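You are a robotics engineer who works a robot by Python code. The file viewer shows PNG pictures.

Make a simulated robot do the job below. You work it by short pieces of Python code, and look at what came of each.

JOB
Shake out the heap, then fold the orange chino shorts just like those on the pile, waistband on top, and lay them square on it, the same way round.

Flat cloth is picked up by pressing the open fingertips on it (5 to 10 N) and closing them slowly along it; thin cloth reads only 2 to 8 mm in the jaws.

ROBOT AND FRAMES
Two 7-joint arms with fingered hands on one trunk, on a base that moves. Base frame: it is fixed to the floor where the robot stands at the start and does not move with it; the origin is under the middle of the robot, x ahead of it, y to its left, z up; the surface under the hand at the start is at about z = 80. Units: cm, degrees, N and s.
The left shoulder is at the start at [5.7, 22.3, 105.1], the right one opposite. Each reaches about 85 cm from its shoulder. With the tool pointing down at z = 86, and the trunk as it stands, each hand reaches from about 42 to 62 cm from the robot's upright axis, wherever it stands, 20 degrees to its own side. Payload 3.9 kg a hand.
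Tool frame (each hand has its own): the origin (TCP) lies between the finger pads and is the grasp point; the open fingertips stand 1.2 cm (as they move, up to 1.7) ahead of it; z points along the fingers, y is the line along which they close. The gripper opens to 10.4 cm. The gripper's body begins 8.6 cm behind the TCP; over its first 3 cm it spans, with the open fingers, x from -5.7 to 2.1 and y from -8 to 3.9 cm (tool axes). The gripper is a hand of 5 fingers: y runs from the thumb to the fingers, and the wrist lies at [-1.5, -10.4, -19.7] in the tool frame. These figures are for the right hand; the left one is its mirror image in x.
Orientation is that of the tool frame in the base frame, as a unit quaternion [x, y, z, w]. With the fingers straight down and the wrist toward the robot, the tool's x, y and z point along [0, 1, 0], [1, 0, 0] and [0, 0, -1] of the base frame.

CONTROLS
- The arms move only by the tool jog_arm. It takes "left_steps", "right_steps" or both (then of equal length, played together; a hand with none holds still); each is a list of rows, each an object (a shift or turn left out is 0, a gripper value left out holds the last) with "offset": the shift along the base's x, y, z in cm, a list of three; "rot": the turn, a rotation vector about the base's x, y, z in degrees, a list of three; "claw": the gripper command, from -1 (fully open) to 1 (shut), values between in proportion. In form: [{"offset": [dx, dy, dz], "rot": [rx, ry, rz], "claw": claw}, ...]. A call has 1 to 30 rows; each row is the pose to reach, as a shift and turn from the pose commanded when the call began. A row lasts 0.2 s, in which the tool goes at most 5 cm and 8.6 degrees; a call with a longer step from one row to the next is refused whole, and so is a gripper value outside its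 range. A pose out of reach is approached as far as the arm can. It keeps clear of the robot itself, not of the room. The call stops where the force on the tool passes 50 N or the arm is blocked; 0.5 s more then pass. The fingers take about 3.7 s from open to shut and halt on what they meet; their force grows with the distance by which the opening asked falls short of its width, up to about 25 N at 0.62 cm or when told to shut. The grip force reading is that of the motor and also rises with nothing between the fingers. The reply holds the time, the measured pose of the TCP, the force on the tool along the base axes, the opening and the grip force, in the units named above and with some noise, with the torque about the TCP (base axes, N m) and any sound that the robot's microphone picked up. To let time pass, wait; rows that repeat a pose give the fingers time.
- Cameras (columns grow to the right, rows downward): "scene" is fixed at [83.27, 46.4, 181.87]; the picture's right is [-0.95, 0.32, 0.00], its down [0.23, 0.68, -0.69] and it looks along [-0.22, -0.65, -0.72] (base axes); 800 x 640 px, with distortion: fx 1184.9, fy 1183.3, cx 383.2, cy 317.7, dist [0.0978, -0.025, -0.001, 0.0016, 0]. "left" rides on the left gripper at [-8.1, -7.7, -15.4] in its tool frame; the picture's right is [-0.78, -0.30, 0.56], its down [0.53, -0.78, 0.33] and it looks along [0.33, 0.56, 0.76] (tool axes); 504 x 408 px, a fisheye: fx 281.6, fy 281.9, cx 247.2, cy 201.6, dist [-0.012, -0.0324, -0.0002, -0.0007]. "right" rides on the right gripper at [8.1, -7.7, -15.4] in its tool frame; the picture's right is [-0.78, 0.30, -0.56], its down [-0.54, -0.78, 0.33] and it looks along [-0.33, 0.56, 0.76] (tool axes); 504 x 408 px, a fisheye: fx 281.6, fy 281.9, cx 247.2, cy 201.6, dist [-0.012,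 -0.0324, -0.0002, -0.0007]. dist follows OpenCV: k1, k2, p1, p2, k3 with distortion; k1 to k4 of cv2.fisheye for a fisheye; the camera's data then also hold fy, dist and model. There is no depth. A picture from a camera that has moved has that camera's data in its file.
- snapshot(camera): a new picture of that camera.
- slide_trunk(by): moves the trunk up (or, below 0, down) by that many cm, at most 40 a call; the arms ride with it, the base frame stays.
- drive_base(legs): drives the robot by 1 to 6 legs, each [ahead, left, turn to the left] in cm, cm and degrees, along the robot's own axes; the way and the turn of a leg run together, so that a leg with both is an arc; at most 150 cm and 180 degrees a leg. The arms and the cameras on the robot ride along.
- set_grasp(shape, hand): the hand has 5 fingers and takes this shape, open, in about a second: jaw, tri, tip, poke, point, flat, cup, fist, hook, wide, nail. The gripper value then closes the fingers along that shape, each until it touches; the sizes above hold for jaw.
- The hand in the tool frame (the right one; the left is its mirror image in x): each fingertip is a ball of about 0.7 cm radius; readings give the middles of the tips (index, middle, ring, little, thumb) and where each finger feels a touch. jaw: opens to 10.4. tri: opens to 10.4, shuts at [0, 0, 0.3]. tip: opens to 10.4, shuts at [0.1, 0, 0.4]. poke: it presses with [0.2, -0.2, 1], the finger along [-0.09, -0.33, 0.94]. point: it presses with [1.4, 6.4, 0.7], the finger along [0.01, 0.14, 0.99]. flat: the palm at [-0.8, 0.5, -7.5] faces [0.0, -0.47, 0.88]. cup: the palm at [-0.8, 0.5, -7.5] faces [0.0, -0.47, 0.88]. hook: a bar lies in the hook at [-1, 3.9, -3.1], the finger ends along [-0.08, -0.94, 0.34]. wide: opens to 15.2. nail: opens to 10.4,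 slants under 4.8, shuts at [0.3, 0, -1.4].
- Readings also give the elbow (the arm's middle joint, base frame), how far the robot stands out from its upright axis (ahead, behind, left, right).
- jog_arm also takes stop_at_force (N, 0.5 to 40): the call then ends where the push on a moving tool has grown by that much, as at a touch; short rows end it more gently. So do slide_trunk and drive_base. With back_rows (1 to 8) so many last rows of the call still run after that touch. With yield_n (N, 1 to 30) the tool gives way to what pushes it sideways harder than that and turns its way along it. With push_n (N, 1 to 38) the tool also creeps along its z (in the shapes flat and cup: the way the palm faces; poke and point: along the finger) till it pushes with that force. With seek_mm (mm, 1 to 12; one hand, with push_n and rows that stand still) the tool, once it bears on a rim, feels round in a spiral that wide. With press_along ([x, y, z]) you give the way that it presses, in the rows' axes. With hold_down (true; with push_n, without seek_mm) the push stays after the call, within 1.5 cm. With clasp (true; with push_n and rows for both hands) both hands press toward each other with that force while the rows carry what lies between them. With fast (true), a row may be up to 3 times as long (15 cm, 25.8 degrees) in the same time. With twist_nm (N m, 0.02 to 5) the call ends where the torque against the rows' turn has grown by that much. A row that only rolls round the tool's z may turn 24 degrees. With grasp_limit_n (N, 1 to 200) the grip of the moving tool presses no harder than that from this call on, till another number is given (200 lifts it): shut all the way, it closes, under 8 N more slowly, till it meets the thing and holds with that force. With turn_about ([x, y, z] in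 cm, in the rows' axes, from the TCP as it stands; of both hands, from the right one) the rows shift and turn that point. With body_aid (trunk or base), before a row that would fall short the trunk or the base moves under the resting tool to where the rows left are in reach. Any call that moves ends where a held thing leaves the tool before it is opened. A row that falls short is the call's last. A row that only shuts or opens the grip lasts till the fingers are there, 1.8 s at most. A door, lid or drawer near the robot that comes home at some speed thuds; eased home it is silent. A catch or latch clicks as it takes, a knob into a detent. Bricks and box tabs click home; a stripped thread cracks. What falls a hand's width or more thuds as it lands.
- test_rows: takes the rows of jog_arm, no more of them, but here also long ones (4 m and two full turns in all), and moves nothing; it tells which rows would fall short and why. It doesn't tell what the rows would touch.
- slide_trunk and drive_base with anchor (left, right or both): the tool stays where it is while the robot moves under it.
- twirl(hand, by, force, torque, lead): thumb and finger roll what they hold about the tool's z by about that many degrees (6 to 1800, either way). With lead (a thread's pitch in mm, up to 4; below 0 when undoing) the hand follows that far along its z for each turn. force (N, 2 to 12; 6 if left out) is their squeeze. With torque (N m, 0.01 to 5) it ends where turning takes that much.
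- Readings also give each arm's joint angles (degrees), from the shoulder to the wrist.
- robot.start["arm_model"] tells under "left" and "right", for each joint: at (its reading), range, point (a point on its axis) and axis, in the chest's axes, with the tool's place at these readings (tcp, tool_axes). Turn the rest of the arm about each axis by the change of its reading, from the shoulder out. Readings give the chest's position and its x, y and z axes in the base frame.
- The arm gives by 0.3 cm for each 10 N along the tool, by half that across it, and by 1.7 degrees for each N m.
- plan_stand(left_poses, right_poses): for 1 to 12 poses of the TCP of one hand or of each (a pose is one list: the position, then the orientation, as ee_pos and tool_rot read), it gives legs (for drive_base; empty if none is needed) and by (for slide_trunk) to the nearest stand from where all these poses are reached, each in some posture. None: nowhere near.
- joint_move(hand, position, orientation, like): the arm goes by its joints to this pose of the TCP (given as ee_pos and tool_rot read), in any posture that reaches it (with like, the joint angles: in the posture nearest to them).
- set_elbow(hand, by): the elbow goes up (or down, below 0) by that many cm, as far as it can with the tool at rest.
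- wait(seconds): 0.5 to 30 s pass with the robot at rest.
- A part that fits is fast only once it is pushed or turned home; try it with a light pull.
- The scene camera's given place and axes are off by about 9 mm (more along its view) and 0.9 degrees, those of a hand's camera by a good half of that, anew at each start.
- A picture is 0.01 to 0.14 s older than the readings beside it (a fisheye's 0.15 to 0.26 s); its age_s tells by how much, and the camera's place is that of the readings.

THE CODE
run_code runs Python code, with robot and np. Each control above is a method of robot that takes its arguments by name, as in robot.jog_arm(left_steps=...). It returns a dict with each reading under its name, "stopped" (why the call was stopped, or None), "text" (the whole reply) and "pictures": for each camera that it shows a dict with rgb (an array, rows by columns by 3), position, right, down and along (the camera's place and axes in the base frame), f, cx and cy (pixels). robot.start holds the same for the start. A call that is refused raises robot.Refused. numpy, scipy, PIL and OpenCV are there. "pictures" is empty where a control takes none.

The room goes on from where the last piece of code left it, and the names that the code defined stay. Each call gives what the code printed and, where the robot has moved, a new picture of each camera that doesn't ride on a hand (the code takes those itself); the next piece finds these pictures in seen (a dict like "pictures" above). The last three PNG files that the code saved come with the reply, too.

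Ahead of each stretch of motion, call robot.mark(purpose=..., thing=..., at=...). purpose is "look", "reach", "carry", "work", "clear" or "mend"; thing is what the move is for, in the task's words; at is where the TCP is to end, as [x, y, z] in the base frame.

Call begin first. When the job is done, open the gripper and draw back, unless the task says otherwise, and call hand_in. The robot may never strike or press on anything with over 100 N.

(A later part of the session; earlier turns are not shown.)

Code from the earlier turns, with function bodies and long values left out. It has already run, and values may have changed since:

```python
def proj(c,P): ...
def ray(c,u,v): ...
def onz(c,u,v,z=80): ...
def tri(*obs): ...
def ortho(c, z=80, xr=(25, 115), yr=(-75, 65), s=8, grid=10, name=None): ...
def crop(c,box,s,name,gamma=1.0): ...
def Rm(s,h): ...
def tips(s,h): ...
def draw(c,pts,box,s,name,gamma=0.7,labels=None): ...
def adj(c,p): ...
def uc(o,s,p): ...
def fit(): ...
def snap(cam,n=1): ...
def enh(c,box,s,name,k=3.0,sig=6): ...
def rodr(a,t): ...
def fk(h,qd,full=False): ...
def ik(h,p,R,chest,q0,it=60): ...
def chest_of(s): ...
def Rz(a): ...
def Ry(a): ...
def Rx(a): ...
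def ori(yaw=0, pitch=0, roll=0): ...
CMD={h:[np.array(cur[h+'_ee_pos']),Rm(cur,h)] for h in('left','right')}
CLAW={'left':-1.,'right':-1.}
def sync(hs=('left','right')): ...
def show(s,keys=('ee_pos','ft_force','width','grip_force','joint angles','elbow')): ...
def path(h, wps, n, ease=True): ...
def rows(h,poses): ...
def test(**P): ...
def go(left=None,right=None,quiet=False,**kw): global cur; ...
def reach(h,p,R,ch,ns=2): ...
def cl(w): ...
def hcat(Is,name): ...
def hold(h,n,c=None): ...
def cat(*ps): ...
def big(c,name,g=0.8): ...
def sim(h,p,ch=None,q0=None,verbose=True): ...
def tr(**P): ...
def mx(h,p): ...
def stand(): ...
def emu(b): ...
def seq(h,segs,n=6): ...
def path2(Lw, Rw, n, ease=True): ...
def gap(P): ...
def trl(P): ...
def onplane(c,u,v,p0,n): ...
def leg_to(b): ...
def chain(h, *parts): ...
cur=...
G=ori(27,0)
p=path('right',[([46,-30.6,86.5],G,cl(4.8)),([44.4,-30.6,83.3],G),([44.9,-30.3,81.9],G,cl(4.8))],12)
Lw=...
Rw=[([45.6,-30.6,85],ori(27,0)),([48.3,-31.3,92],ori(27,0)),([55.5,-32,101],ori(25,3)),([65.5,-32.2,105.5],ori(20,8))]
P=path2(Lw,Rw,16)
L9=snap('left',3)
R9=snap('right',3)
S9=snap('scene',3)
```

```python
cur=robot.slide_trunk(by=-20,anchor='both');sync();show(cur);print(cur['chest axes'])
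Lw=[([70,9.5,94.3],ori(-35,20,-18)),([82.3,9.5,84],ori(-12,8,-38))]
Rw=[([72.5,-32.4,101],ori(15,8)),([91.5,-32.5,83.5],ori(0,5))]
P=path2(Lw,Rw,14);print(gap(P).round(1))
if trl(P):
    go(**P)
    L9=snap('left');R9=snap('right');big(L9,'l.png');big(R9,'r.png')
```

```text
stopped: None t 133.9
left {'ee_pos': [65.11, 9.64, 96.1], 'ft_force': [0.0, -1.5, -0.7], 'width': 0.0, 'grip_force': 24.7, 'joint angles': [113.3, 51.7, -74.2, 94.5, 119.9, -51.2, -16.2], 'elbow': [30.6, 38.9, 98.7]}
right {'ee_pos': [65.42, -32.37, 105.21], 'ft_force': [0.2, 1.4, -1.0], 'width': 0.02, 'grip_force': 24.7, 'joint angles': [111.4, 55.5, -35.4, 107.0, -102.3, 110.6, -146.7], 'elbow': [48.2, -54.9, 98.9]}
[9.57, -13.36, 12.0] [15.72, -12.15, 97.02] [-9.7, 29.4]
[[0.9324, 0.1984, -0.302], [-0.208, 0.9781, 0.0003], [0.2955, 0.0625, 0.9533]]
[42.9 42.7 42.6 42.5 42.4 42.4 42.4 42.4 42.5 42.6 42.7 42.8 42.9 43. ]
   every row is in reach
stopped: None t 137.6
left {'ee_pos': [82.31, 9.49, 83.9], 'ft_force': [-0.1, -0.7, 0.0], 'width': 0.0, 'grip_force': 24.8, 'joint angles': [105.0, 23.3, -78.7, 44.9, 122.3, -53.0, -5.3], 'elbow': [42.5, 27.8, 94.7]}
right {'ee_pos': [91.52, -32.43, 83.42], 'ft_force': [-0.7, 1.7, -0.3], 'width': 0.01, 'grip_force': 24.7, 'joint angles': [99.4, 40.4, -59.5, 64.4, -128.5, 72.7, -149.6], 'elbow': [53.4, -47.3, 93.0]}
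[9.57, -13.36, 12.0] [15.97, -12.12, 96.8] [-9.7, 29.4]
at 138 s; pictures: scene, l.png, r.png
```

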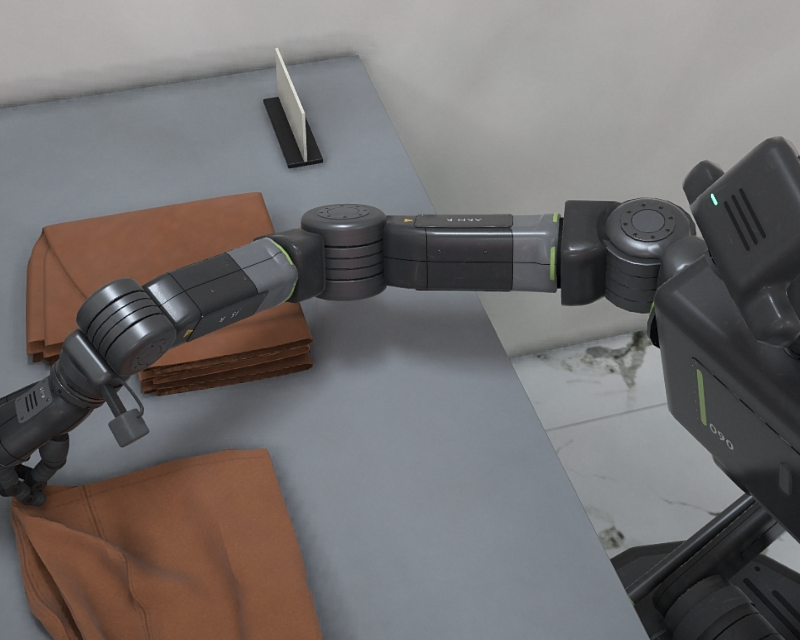

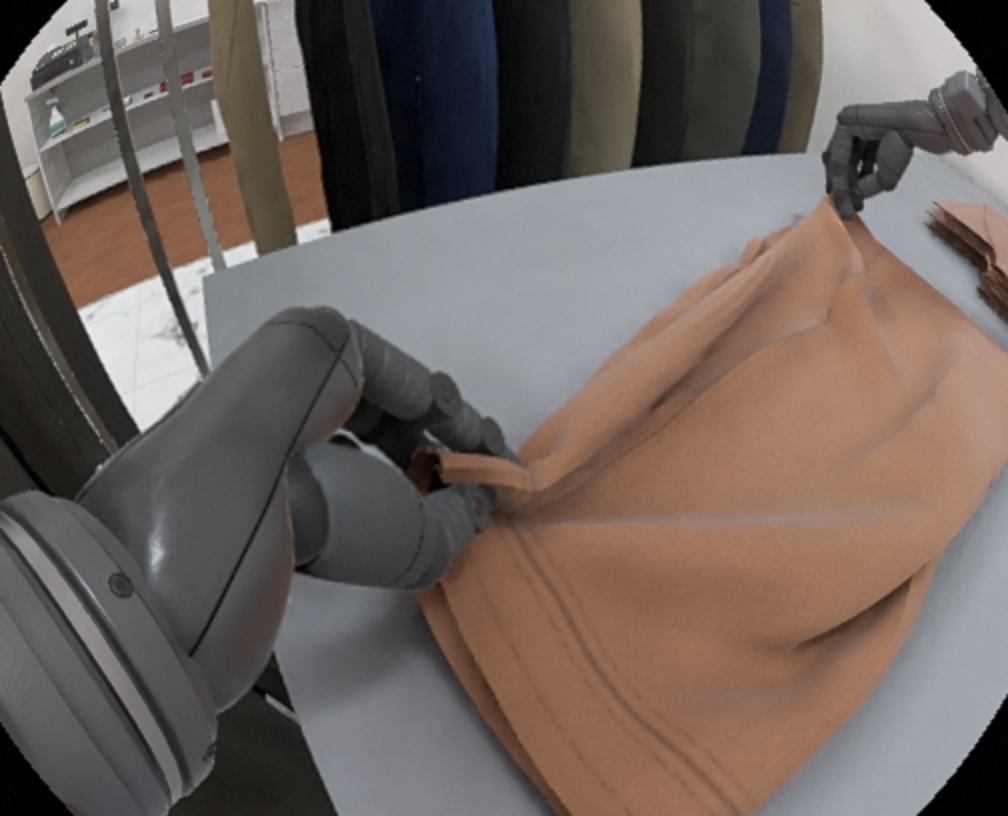

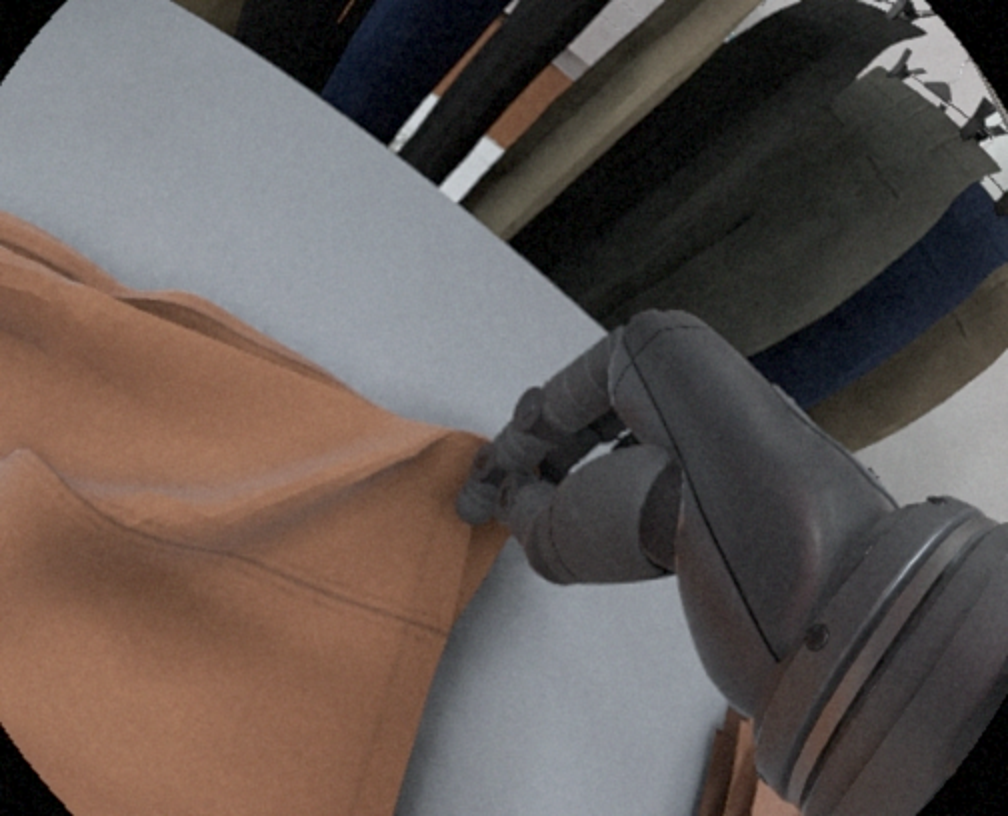

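```python
L9=snap('left',3);R9=snap('right',3);S9=snap('scene',3)
hcat([ortho(L9,81.5,(55,100),(-40,18),16,5),ortho(S9,81.5,(55,100),(-40,-8),16,5)],'a.png')
enh(S9,(0,420,340,640),4,'b.png',3,3)
print(tri((R9,223,316),(S9,85,487)),tri((R9,12,226),(S9,126,553)))
```

```text
(array([ 86.94, -32.67,  82.27]), [0.3, 0.3]) (array([ 84.19, -20.  ,  86.75]), [0.03, 0.03])
at 138 s; pictures: a.png, b.png
```

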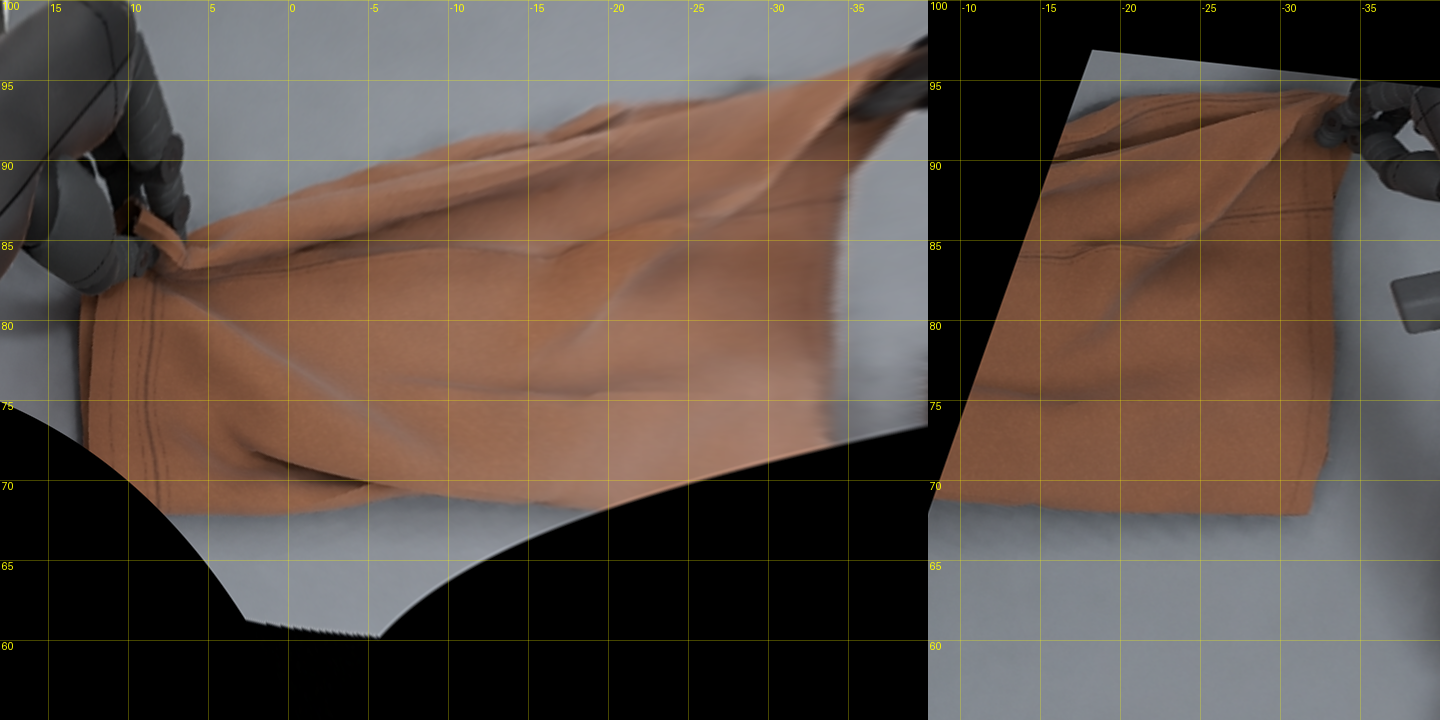

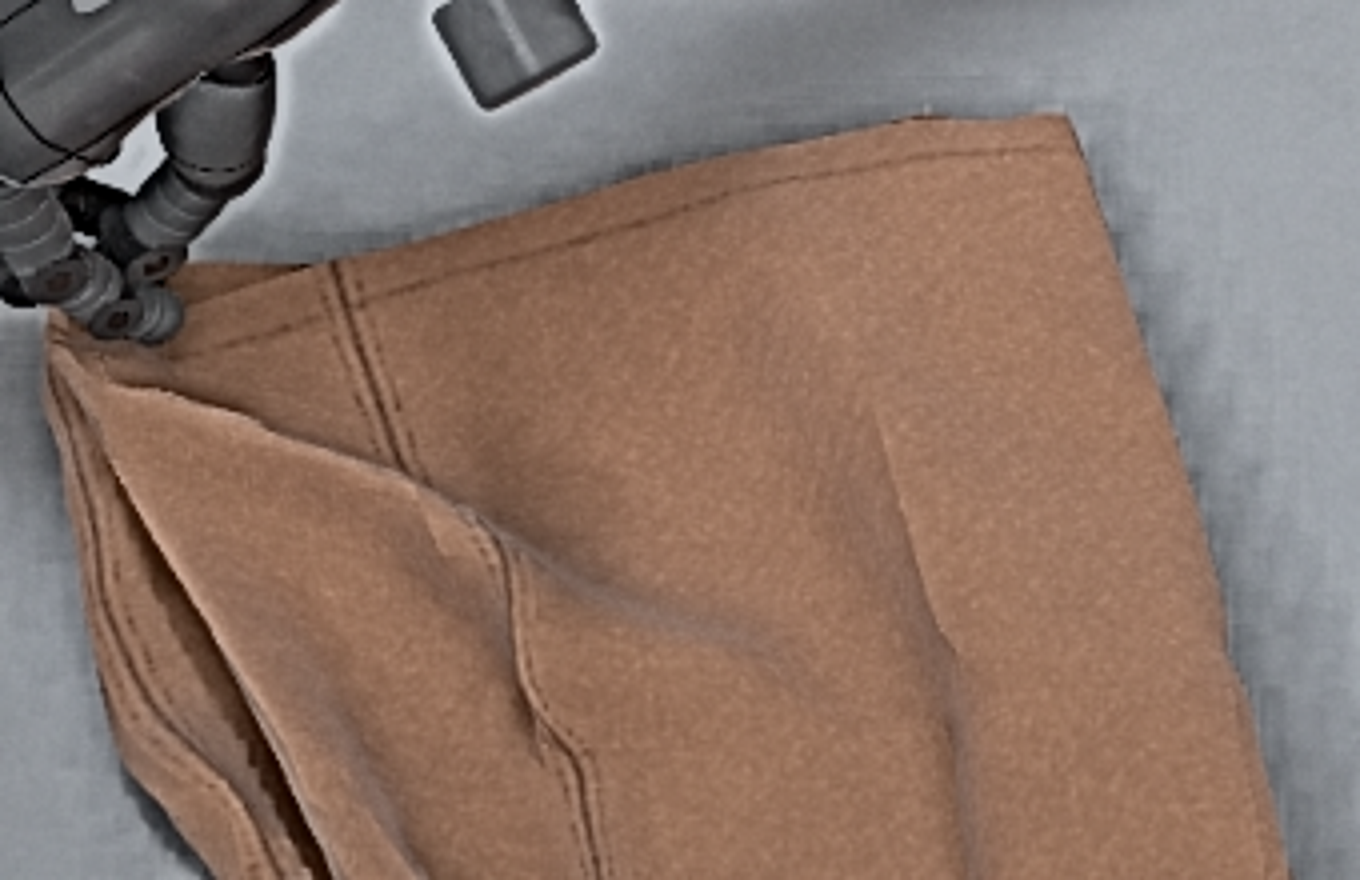

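```python
G=CMD['right'][1];p0=np.array([91.5,-32.6,83.2])
p=chain('right',('rows',[(p0,G,cl(3.5))]),('path',[(p0+[0,-1,2.5],G,cl(4)),([89,-32,90],ori(0,0),cl(4.5)),([86.5,-30.5,91],ori(0,0),cl(5))],9))
if tr(right=p):
    robot.mark(purpose='mend',thing='side seam of the upper leg of the shorts',at=[86.5,-30,82.5])
    go(right=p)
    L9=snap('left',3);R9=snap('right',3);S9=snap('scene',3)
    enh(S9,(0,420,340,640),4,'b.png',3,3);enh(R9,(0,100,320,408),4,'a.png',3,3);big(L9,'l.png')
```

```text
every row is in reach
stopped: None t 140.3
left {'ee_pos': [82.3, 9.52, 83.84], 'ft_force': [-0.1, -0.4, -0.4], 'width': 0.0, 'grip_force': 25.2, 'joint angles': [104.9, 23.2, -78.4, 44.4, 122.7, -53.3, -5.6], 'elbow': [42.5, 27.7, 94.6]}
right {'ee_pos': [86.5, -30.44, 90.91], 'ft_force': [0.6, -0.1, 0.0], 'width': 4.84, 'grip_force': 0.2, 'joint angles': [107.6, 40.2, -58.9, 69.9, -123.6, 88.4, -147.0], 'elbow': [53.6, -47.2, 96.7]}
[9.57, -13.36, 12.0] [15.98, -12.12, 96.79] [-9.7, 29.4]
at 140 s; pictures: scene, b.png, a.png, l.png
```

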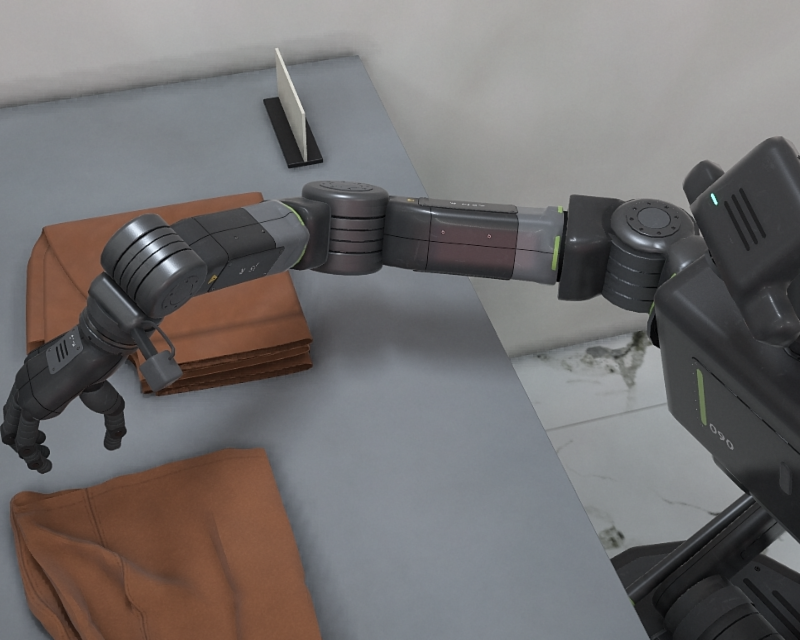

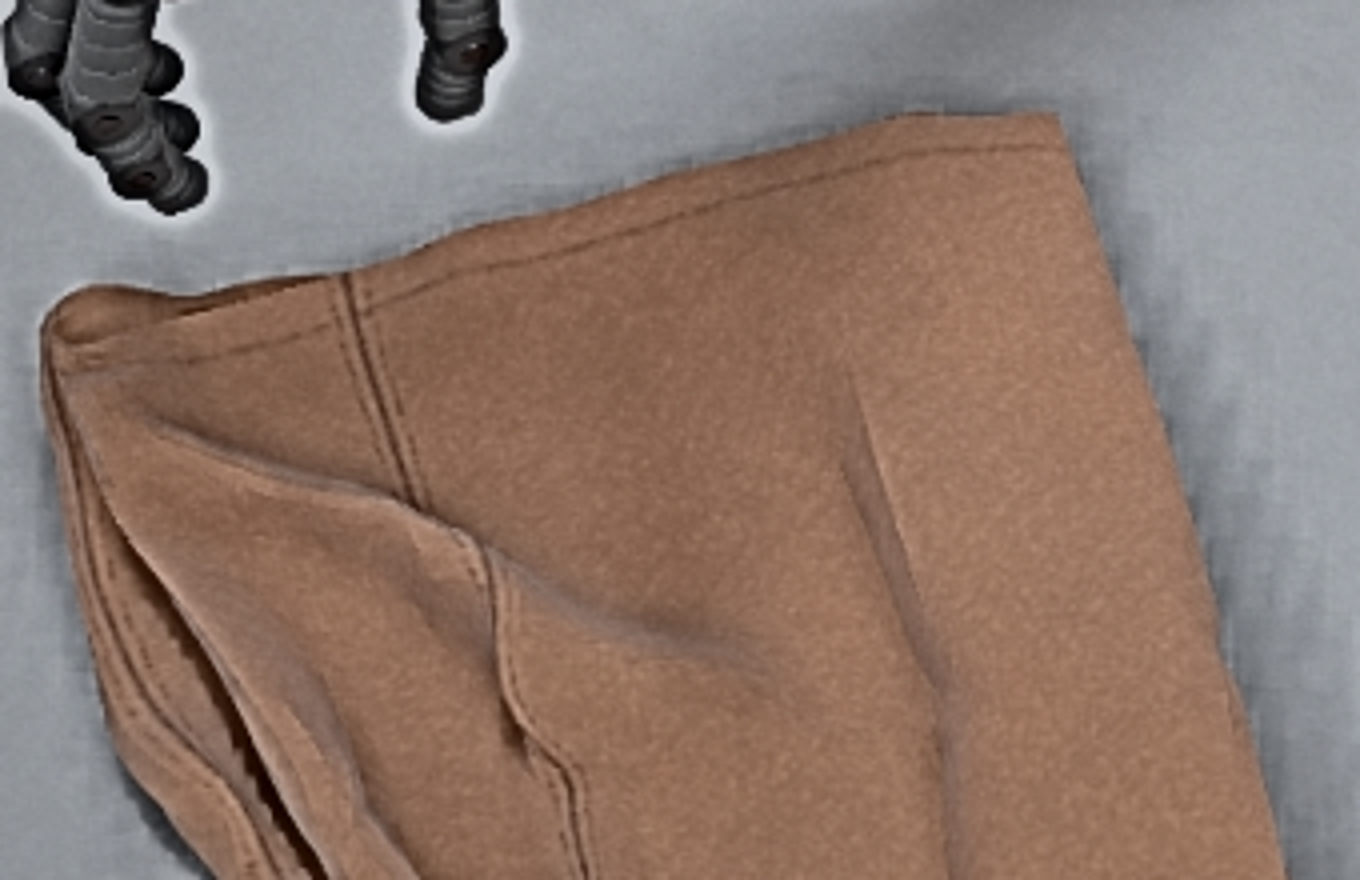

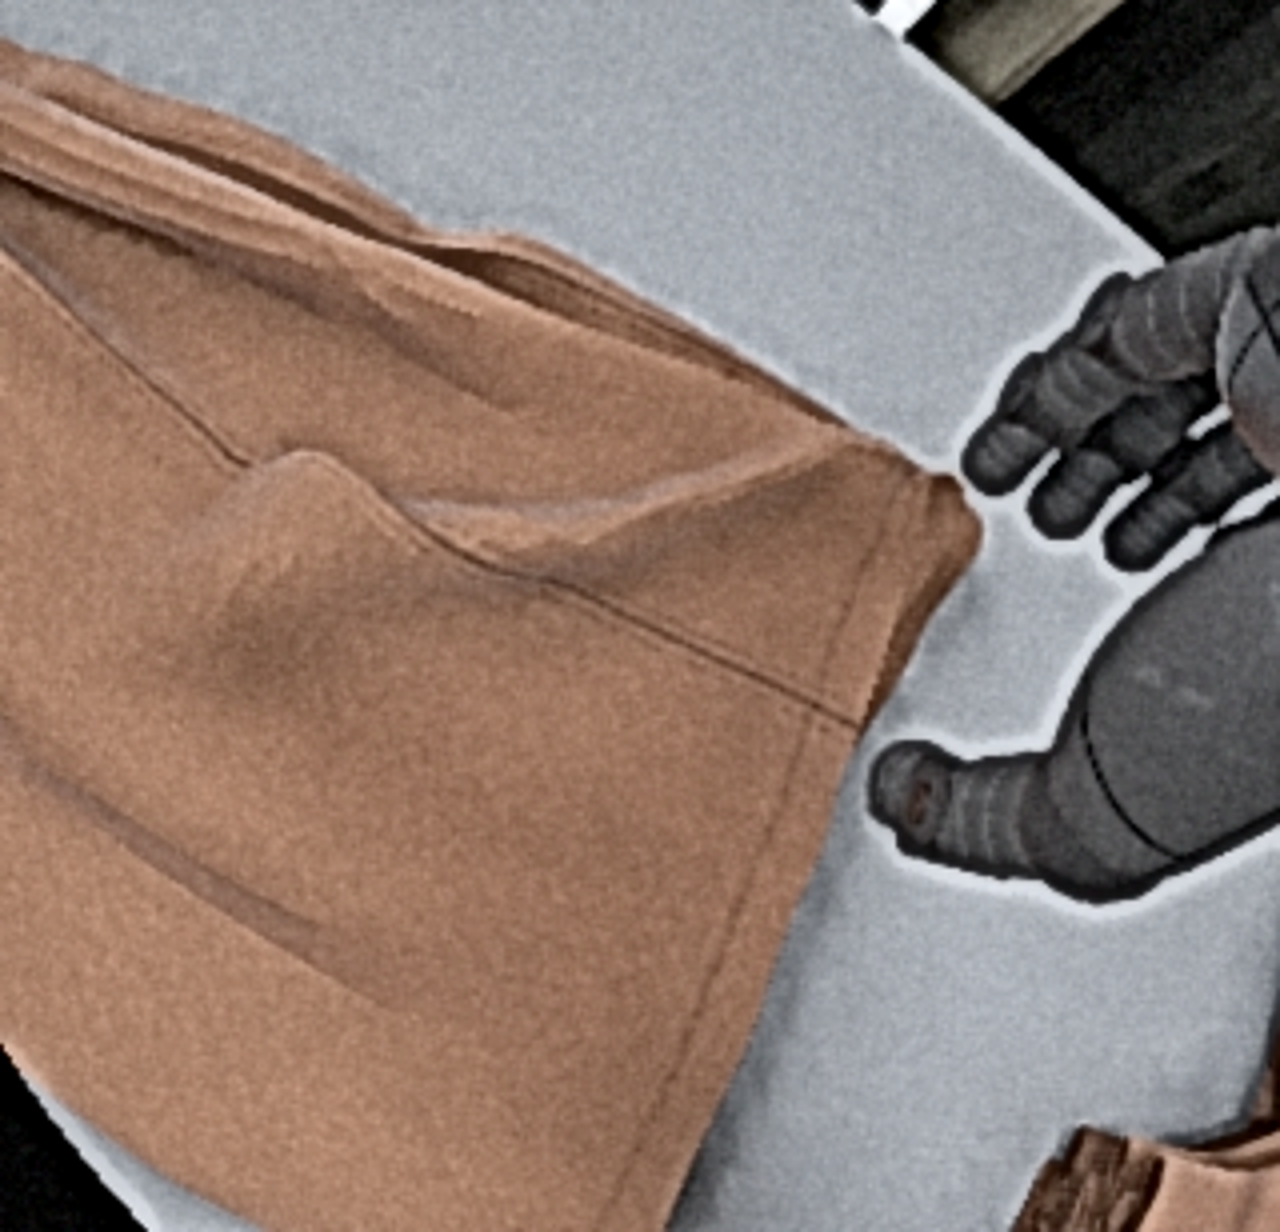

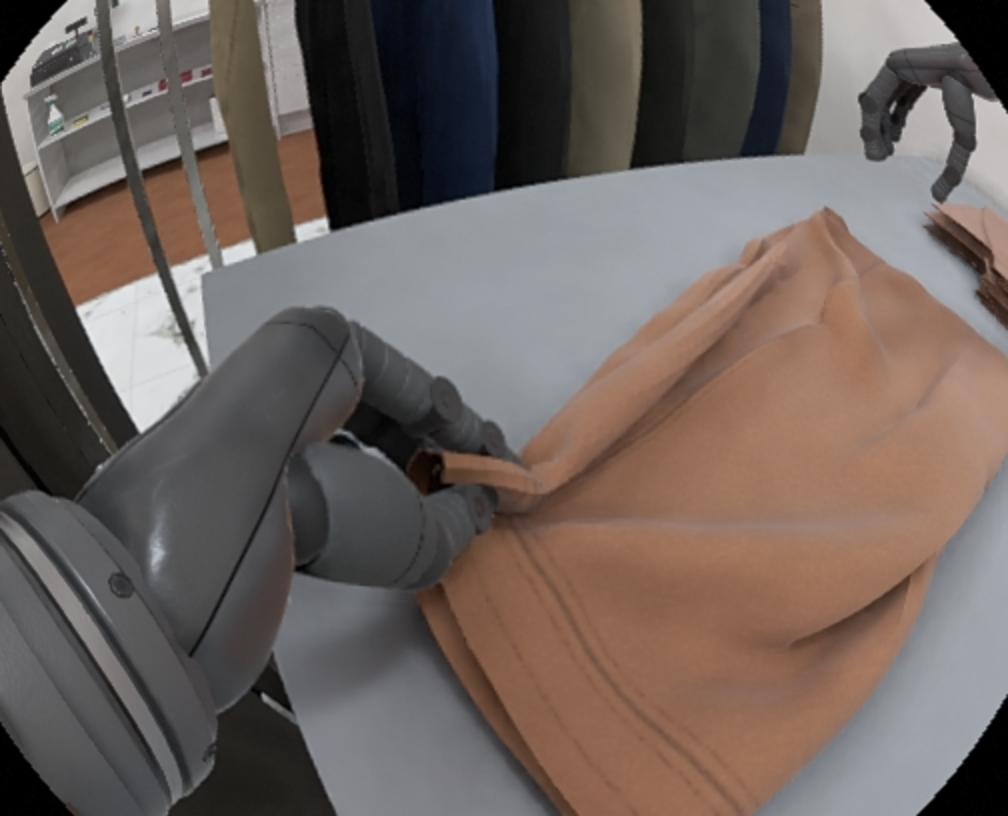

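```python
A_,e_=tri((R9,214.5,280.8),(S9,85.8,488.3));print(A_,e_)
print(tri((R9,117,240.7),(S9,119.5,555.7)),tri((R9,76,213),(S9,129,598)))
G=ori(0,0);tg=np.array([86.3,-29.8,82.1])
p=path('right',[(tg+[0,0,2],G,cl(5)),(tg,G,cl(5))],6)
if tr(right=p):
    go(right=p,quiet=True);print(cur['right_ee_pos'],cur['right_ft_force'])
    go(right=hold('right',3)+hold('right',7,1.0)+[(CMD['right'][0],CMD['right'][1],1.0)]*1,push_n=2)
    R9=snap('right',2);S9=snap('scene')
    hcat([crop(R9,(150,150,330,330),4,'t.png',0.6),crop(S9,(0,420,180,600),4,'t.png',0.6)],'a.png')
```

```text
[ 86.84 -33.17  81.14] [0.13, 0.13]
(array([ 84.94, -22.66,  82.81]), [0.03, 0.03]) (array([ 85.01, -18.13,  82.25]), [0.09, 0.09])
   every row is in reach
[86.32, -29.78, 82.0] [0.5, 0.2, -0.1]
stopped: stopped in row 4 (right hand): the held thing left the tool; the commanded pose is now the measured one t 143.8
left {'ee_pos': [82.28, 9.52, 83.86], 'ft_force': [-0.2, -0.4, -0.2], 'width': 0.0, 'grip_force': 25.2, 'joint angles': [104.9, 23.1, -78.4, 44.4, 122.7, -53.3, -5.6], 'elbow': [42.5, 27.7, 94.6]}
right {'ee_pos': [86.33, -29.79, 81.63], 'ft_force': [-0.5, 0.4, 1.9], 'width': 4.17, 'grip_force': 0.1, 'joint angles': [97.5, 43.4, -61.2, 76.4, -126.3, 80.1, -141.2], 'elbow': [52.6, -48.8, 92.2]}
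[9.57, -13.36, 12.0] [15.94, -12.12, 96.8] [-9.6, 29.5]
at 144 s; pictures: scene, t.png, a.png
```

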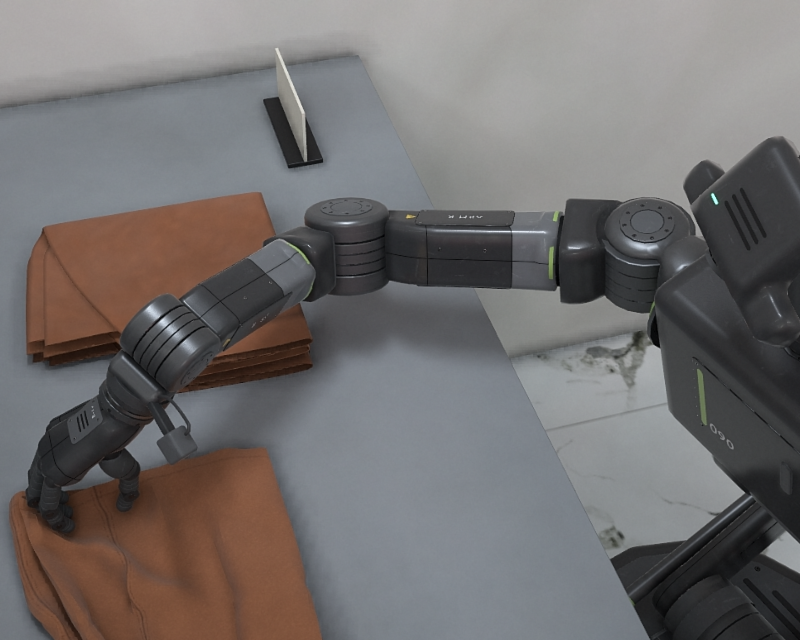

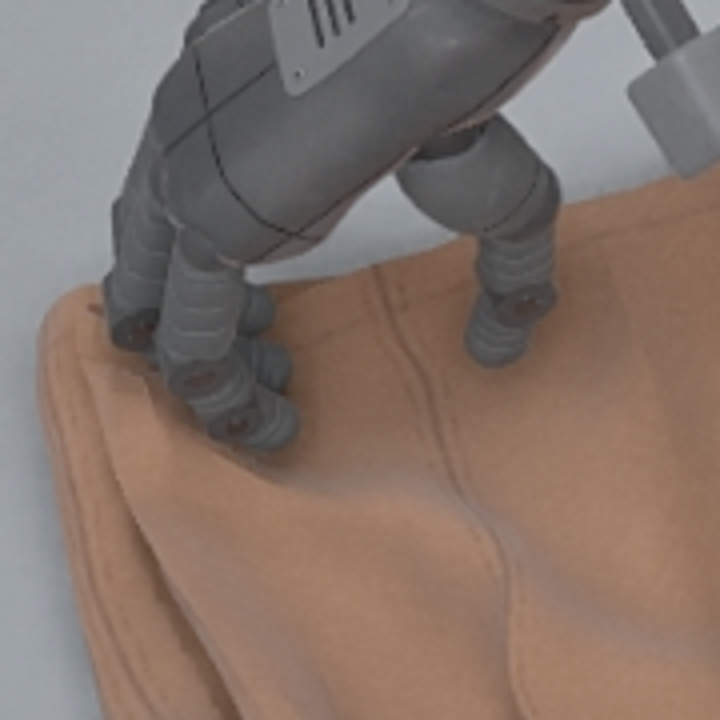

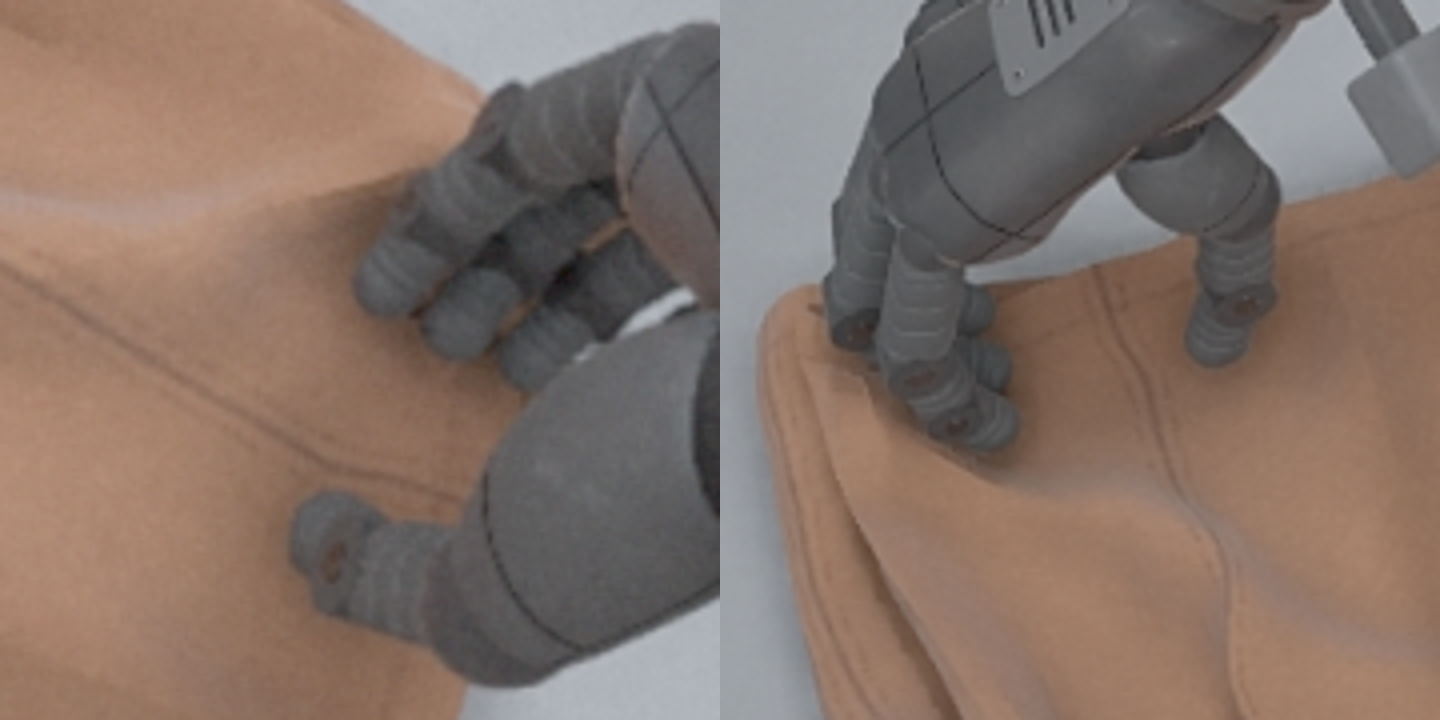

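```python
CLAW['right']=cl(4.17)
go(right=hold('right',7,1.0)+[(CMD['right'][0],CMD['right'][1],1.0)]*1,push_n=2)
R9=snap('right',2);S9=snap('scene')
hcat([crop(R9,(150,150,330,330),4,'t.png',0.6),crop(S9,(0,420,180,600),4,'t.png',0.6)],'a.png')
```

```text
stopped: None t 148.3
left {'ee_pos': [82.28, 9.55, 83.86], 'ft_force': [-0.4, -0.3, -0.5], 'width': 0.0, 'grip_force': 25.2, 'joint angles': [104.9, 23.1, -78.4, 44.3, 122.7, -53.3, -5.6], 'elbow': [42.5, 27.7, 94.6]}
right {'ee_pos': [86.33, -29.74, 81.53], 'ft_force': [-0.1, 1.0, 2.6], 'width': 0.31, 'grip_force': 25.6, 'joint angles': [97.4, 43.4, -61.3, 76.5, -126.4, 80.0, -141.1], 'elbow': [52.6, -48.8, 92.2]}
[9.57, -13.36, 12.0] [15.94, -12.1, 96.8] [-9.6, 29.5]
at 149 s; pictures: scene, t.png, a.png
```

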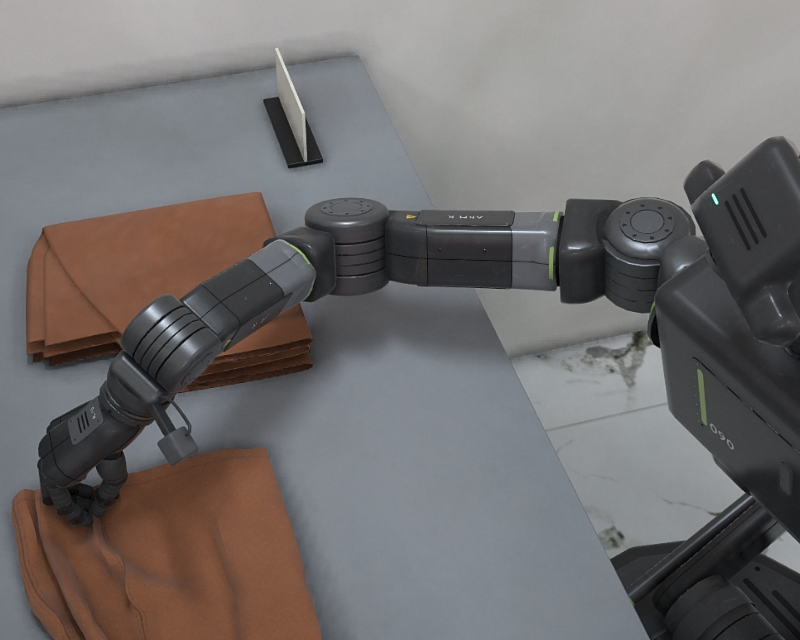

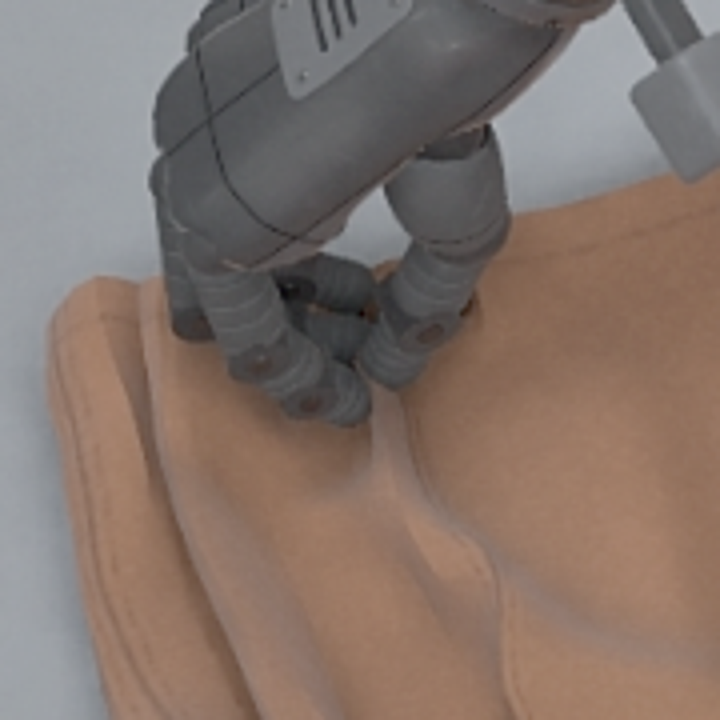

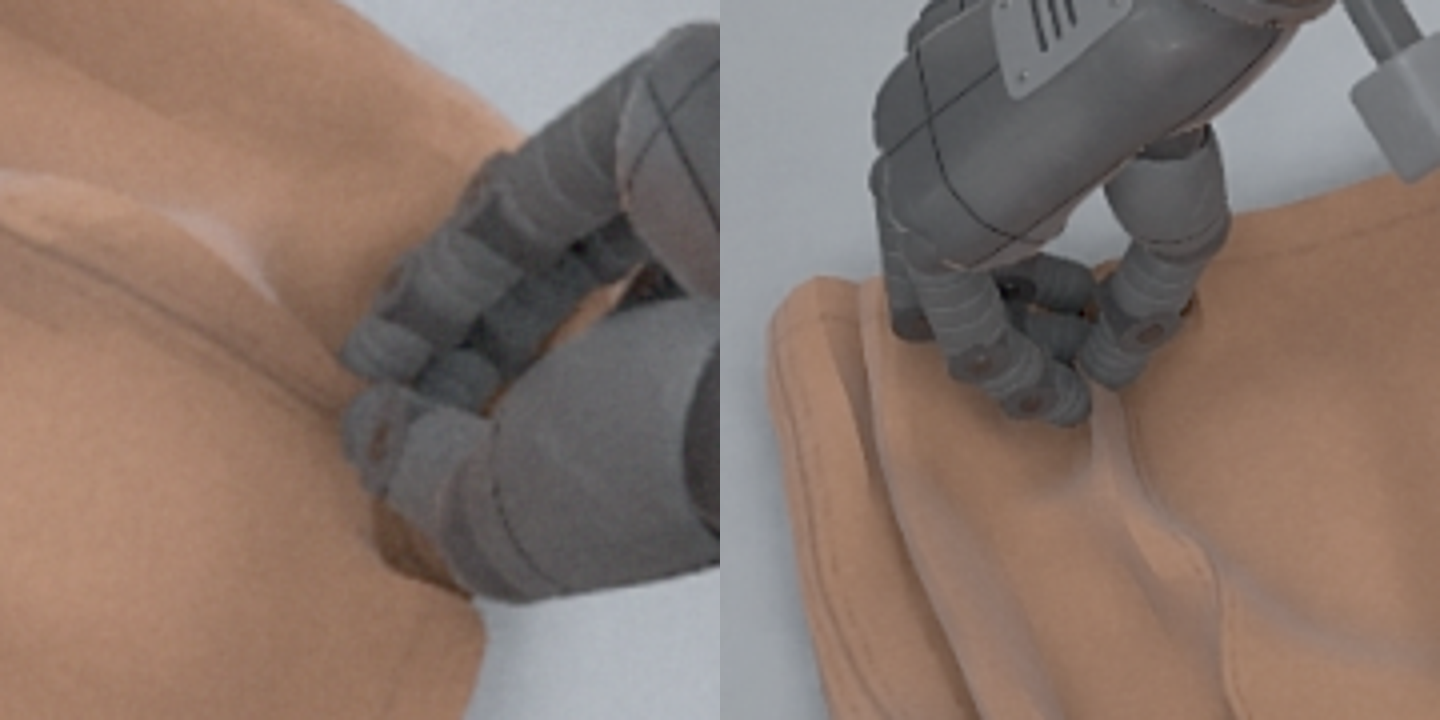

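```python
Lw=[([81,9.5,86],ori(-15,9,-35)),([75,9.5,92],ori(-25,14,-28)),([66.5,9.5,96.3],ori(-35,20,-20))]
Rw=[([85.5,-30,86],ori(0,0)),([79,-30.3,98],ori(5,0)),([66.5,-30.6,106.5],ori(10,3))]
P=path2(Lw,Rw,14);print(gap(P).round(1))
if trl(P):
    robot.mark(purpose='mend',thing='upper leg of the shorts: re-lay it by its seam',at=[66.5,-30.6,106.5])
    go(**P)
    L9=snap('left');R9=snap('right');big(L9,'l.png');big(R9,'r.png')
```

```text
[39.6 39.7 39.8 39.9 40.  40.2 40.4 40.5 40.7 40.9 41.  41.2 41.3 41.4]
   every row is in reach
stopped: None t 152.4
left {'ee_pos': [66.4, 9.49, 96.17], 'ft_force': [-0.3, -1.0, -0.8], 'width': 0.0, 'grip_force': 24.9, 'joint angles': [114.4, 48.1, -73.9, 89.0, 118.8, -55.8, -4.6], 'elbow': [32.5, 37.9, 98.8]}
right {'ee_pos': [66.52, -30.66, 106.39], 'ft_force': [0.3, 0.5, -0.7], 'width': 0.21, 'grip_force': 25.3, 'joint angles': [134.1, 55.1, -64.8, 100.4, -96.5, 106.0, -136.0], 'elbow': [46.7, -54.7, 105.3]}
[9.57, -13.36, 12.0] [15.91, -12.1, 96.66] [-9.6, 29.5]
at 154 s; pictures: scene, l.png, r.png
```

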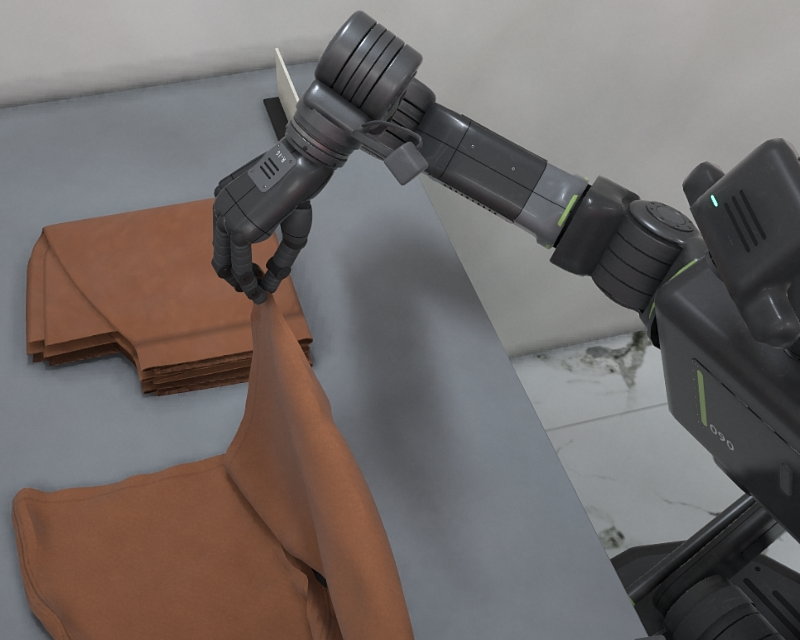

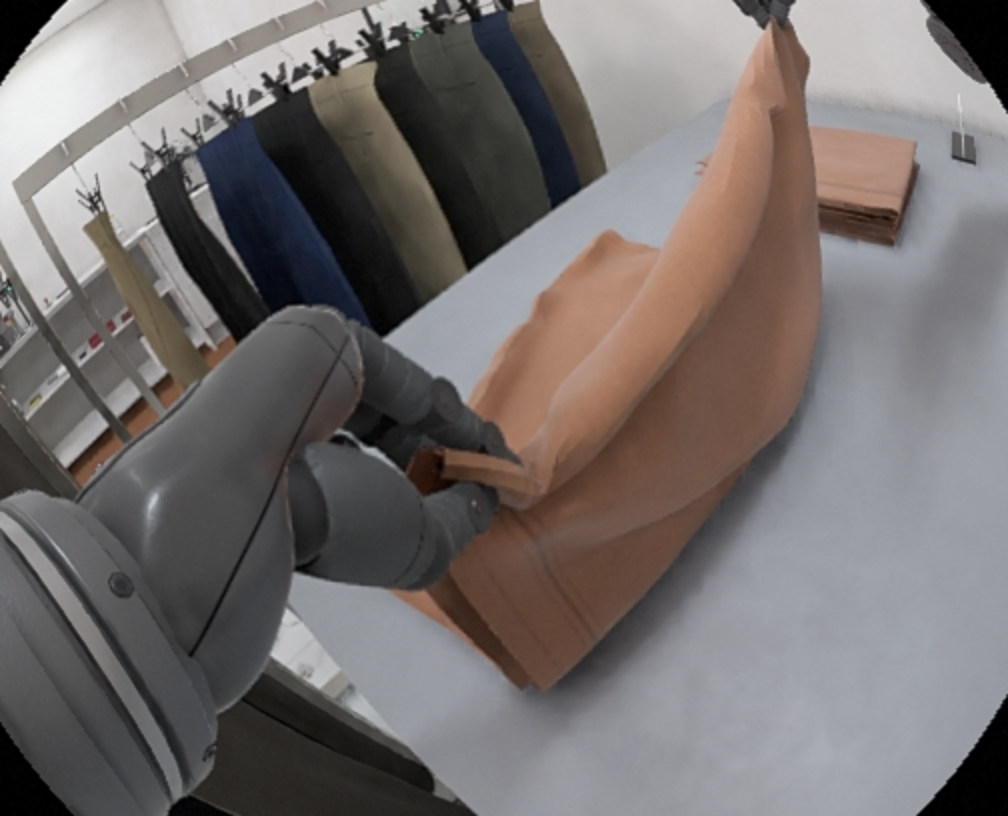

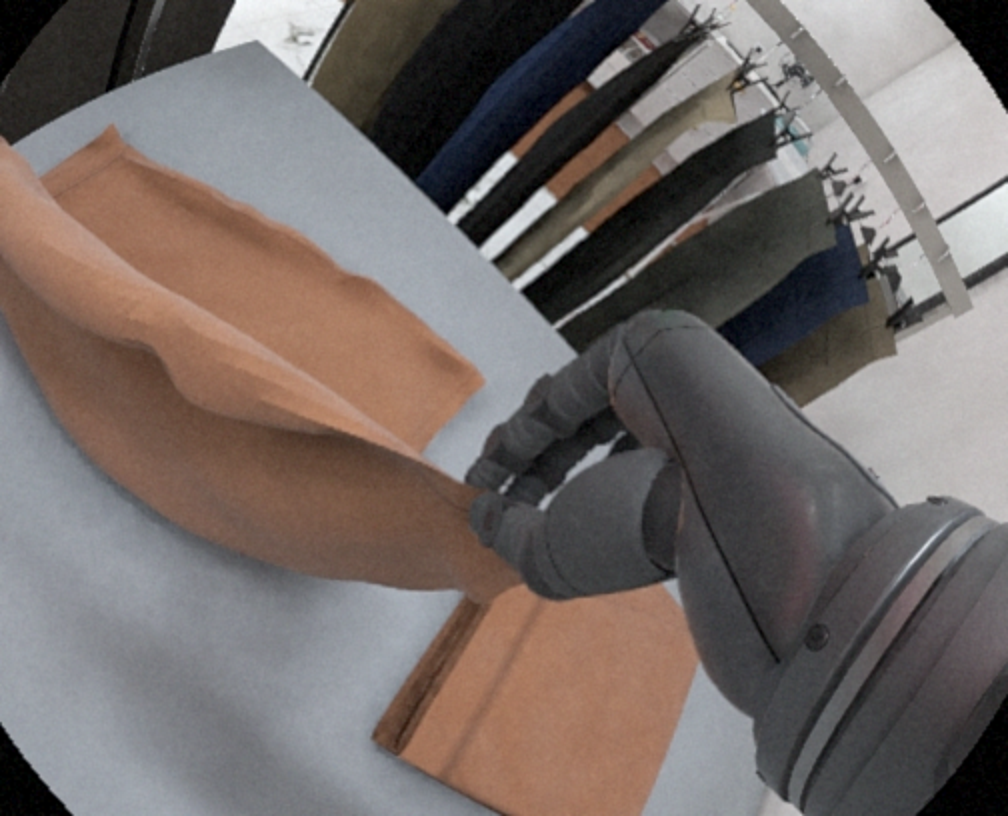

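```python
Lw=[([65.8,9.5,96.5],ori(-35,20,-20))]
Rw=[([65,-30.2,108.6],ori(10,3))]
P=path2(Lw,Rw,4)
if trl(P):
    go(**P,quiet=True)
    S9=snap('scene');L9=snap('left');R9=snap('right')
    hcat([crop(S9,(150,380,420,640),3,'t.png'),crop(R9,(0,60,300,320),3,'t.png')],'a.png');print(cur['right_ft_force'],cur['right_width'])
```

```text
every row is in reach
[0.4, 1.0, -0.7] 0.22
at 157 s; pictures: scene, t.png, a.png
```

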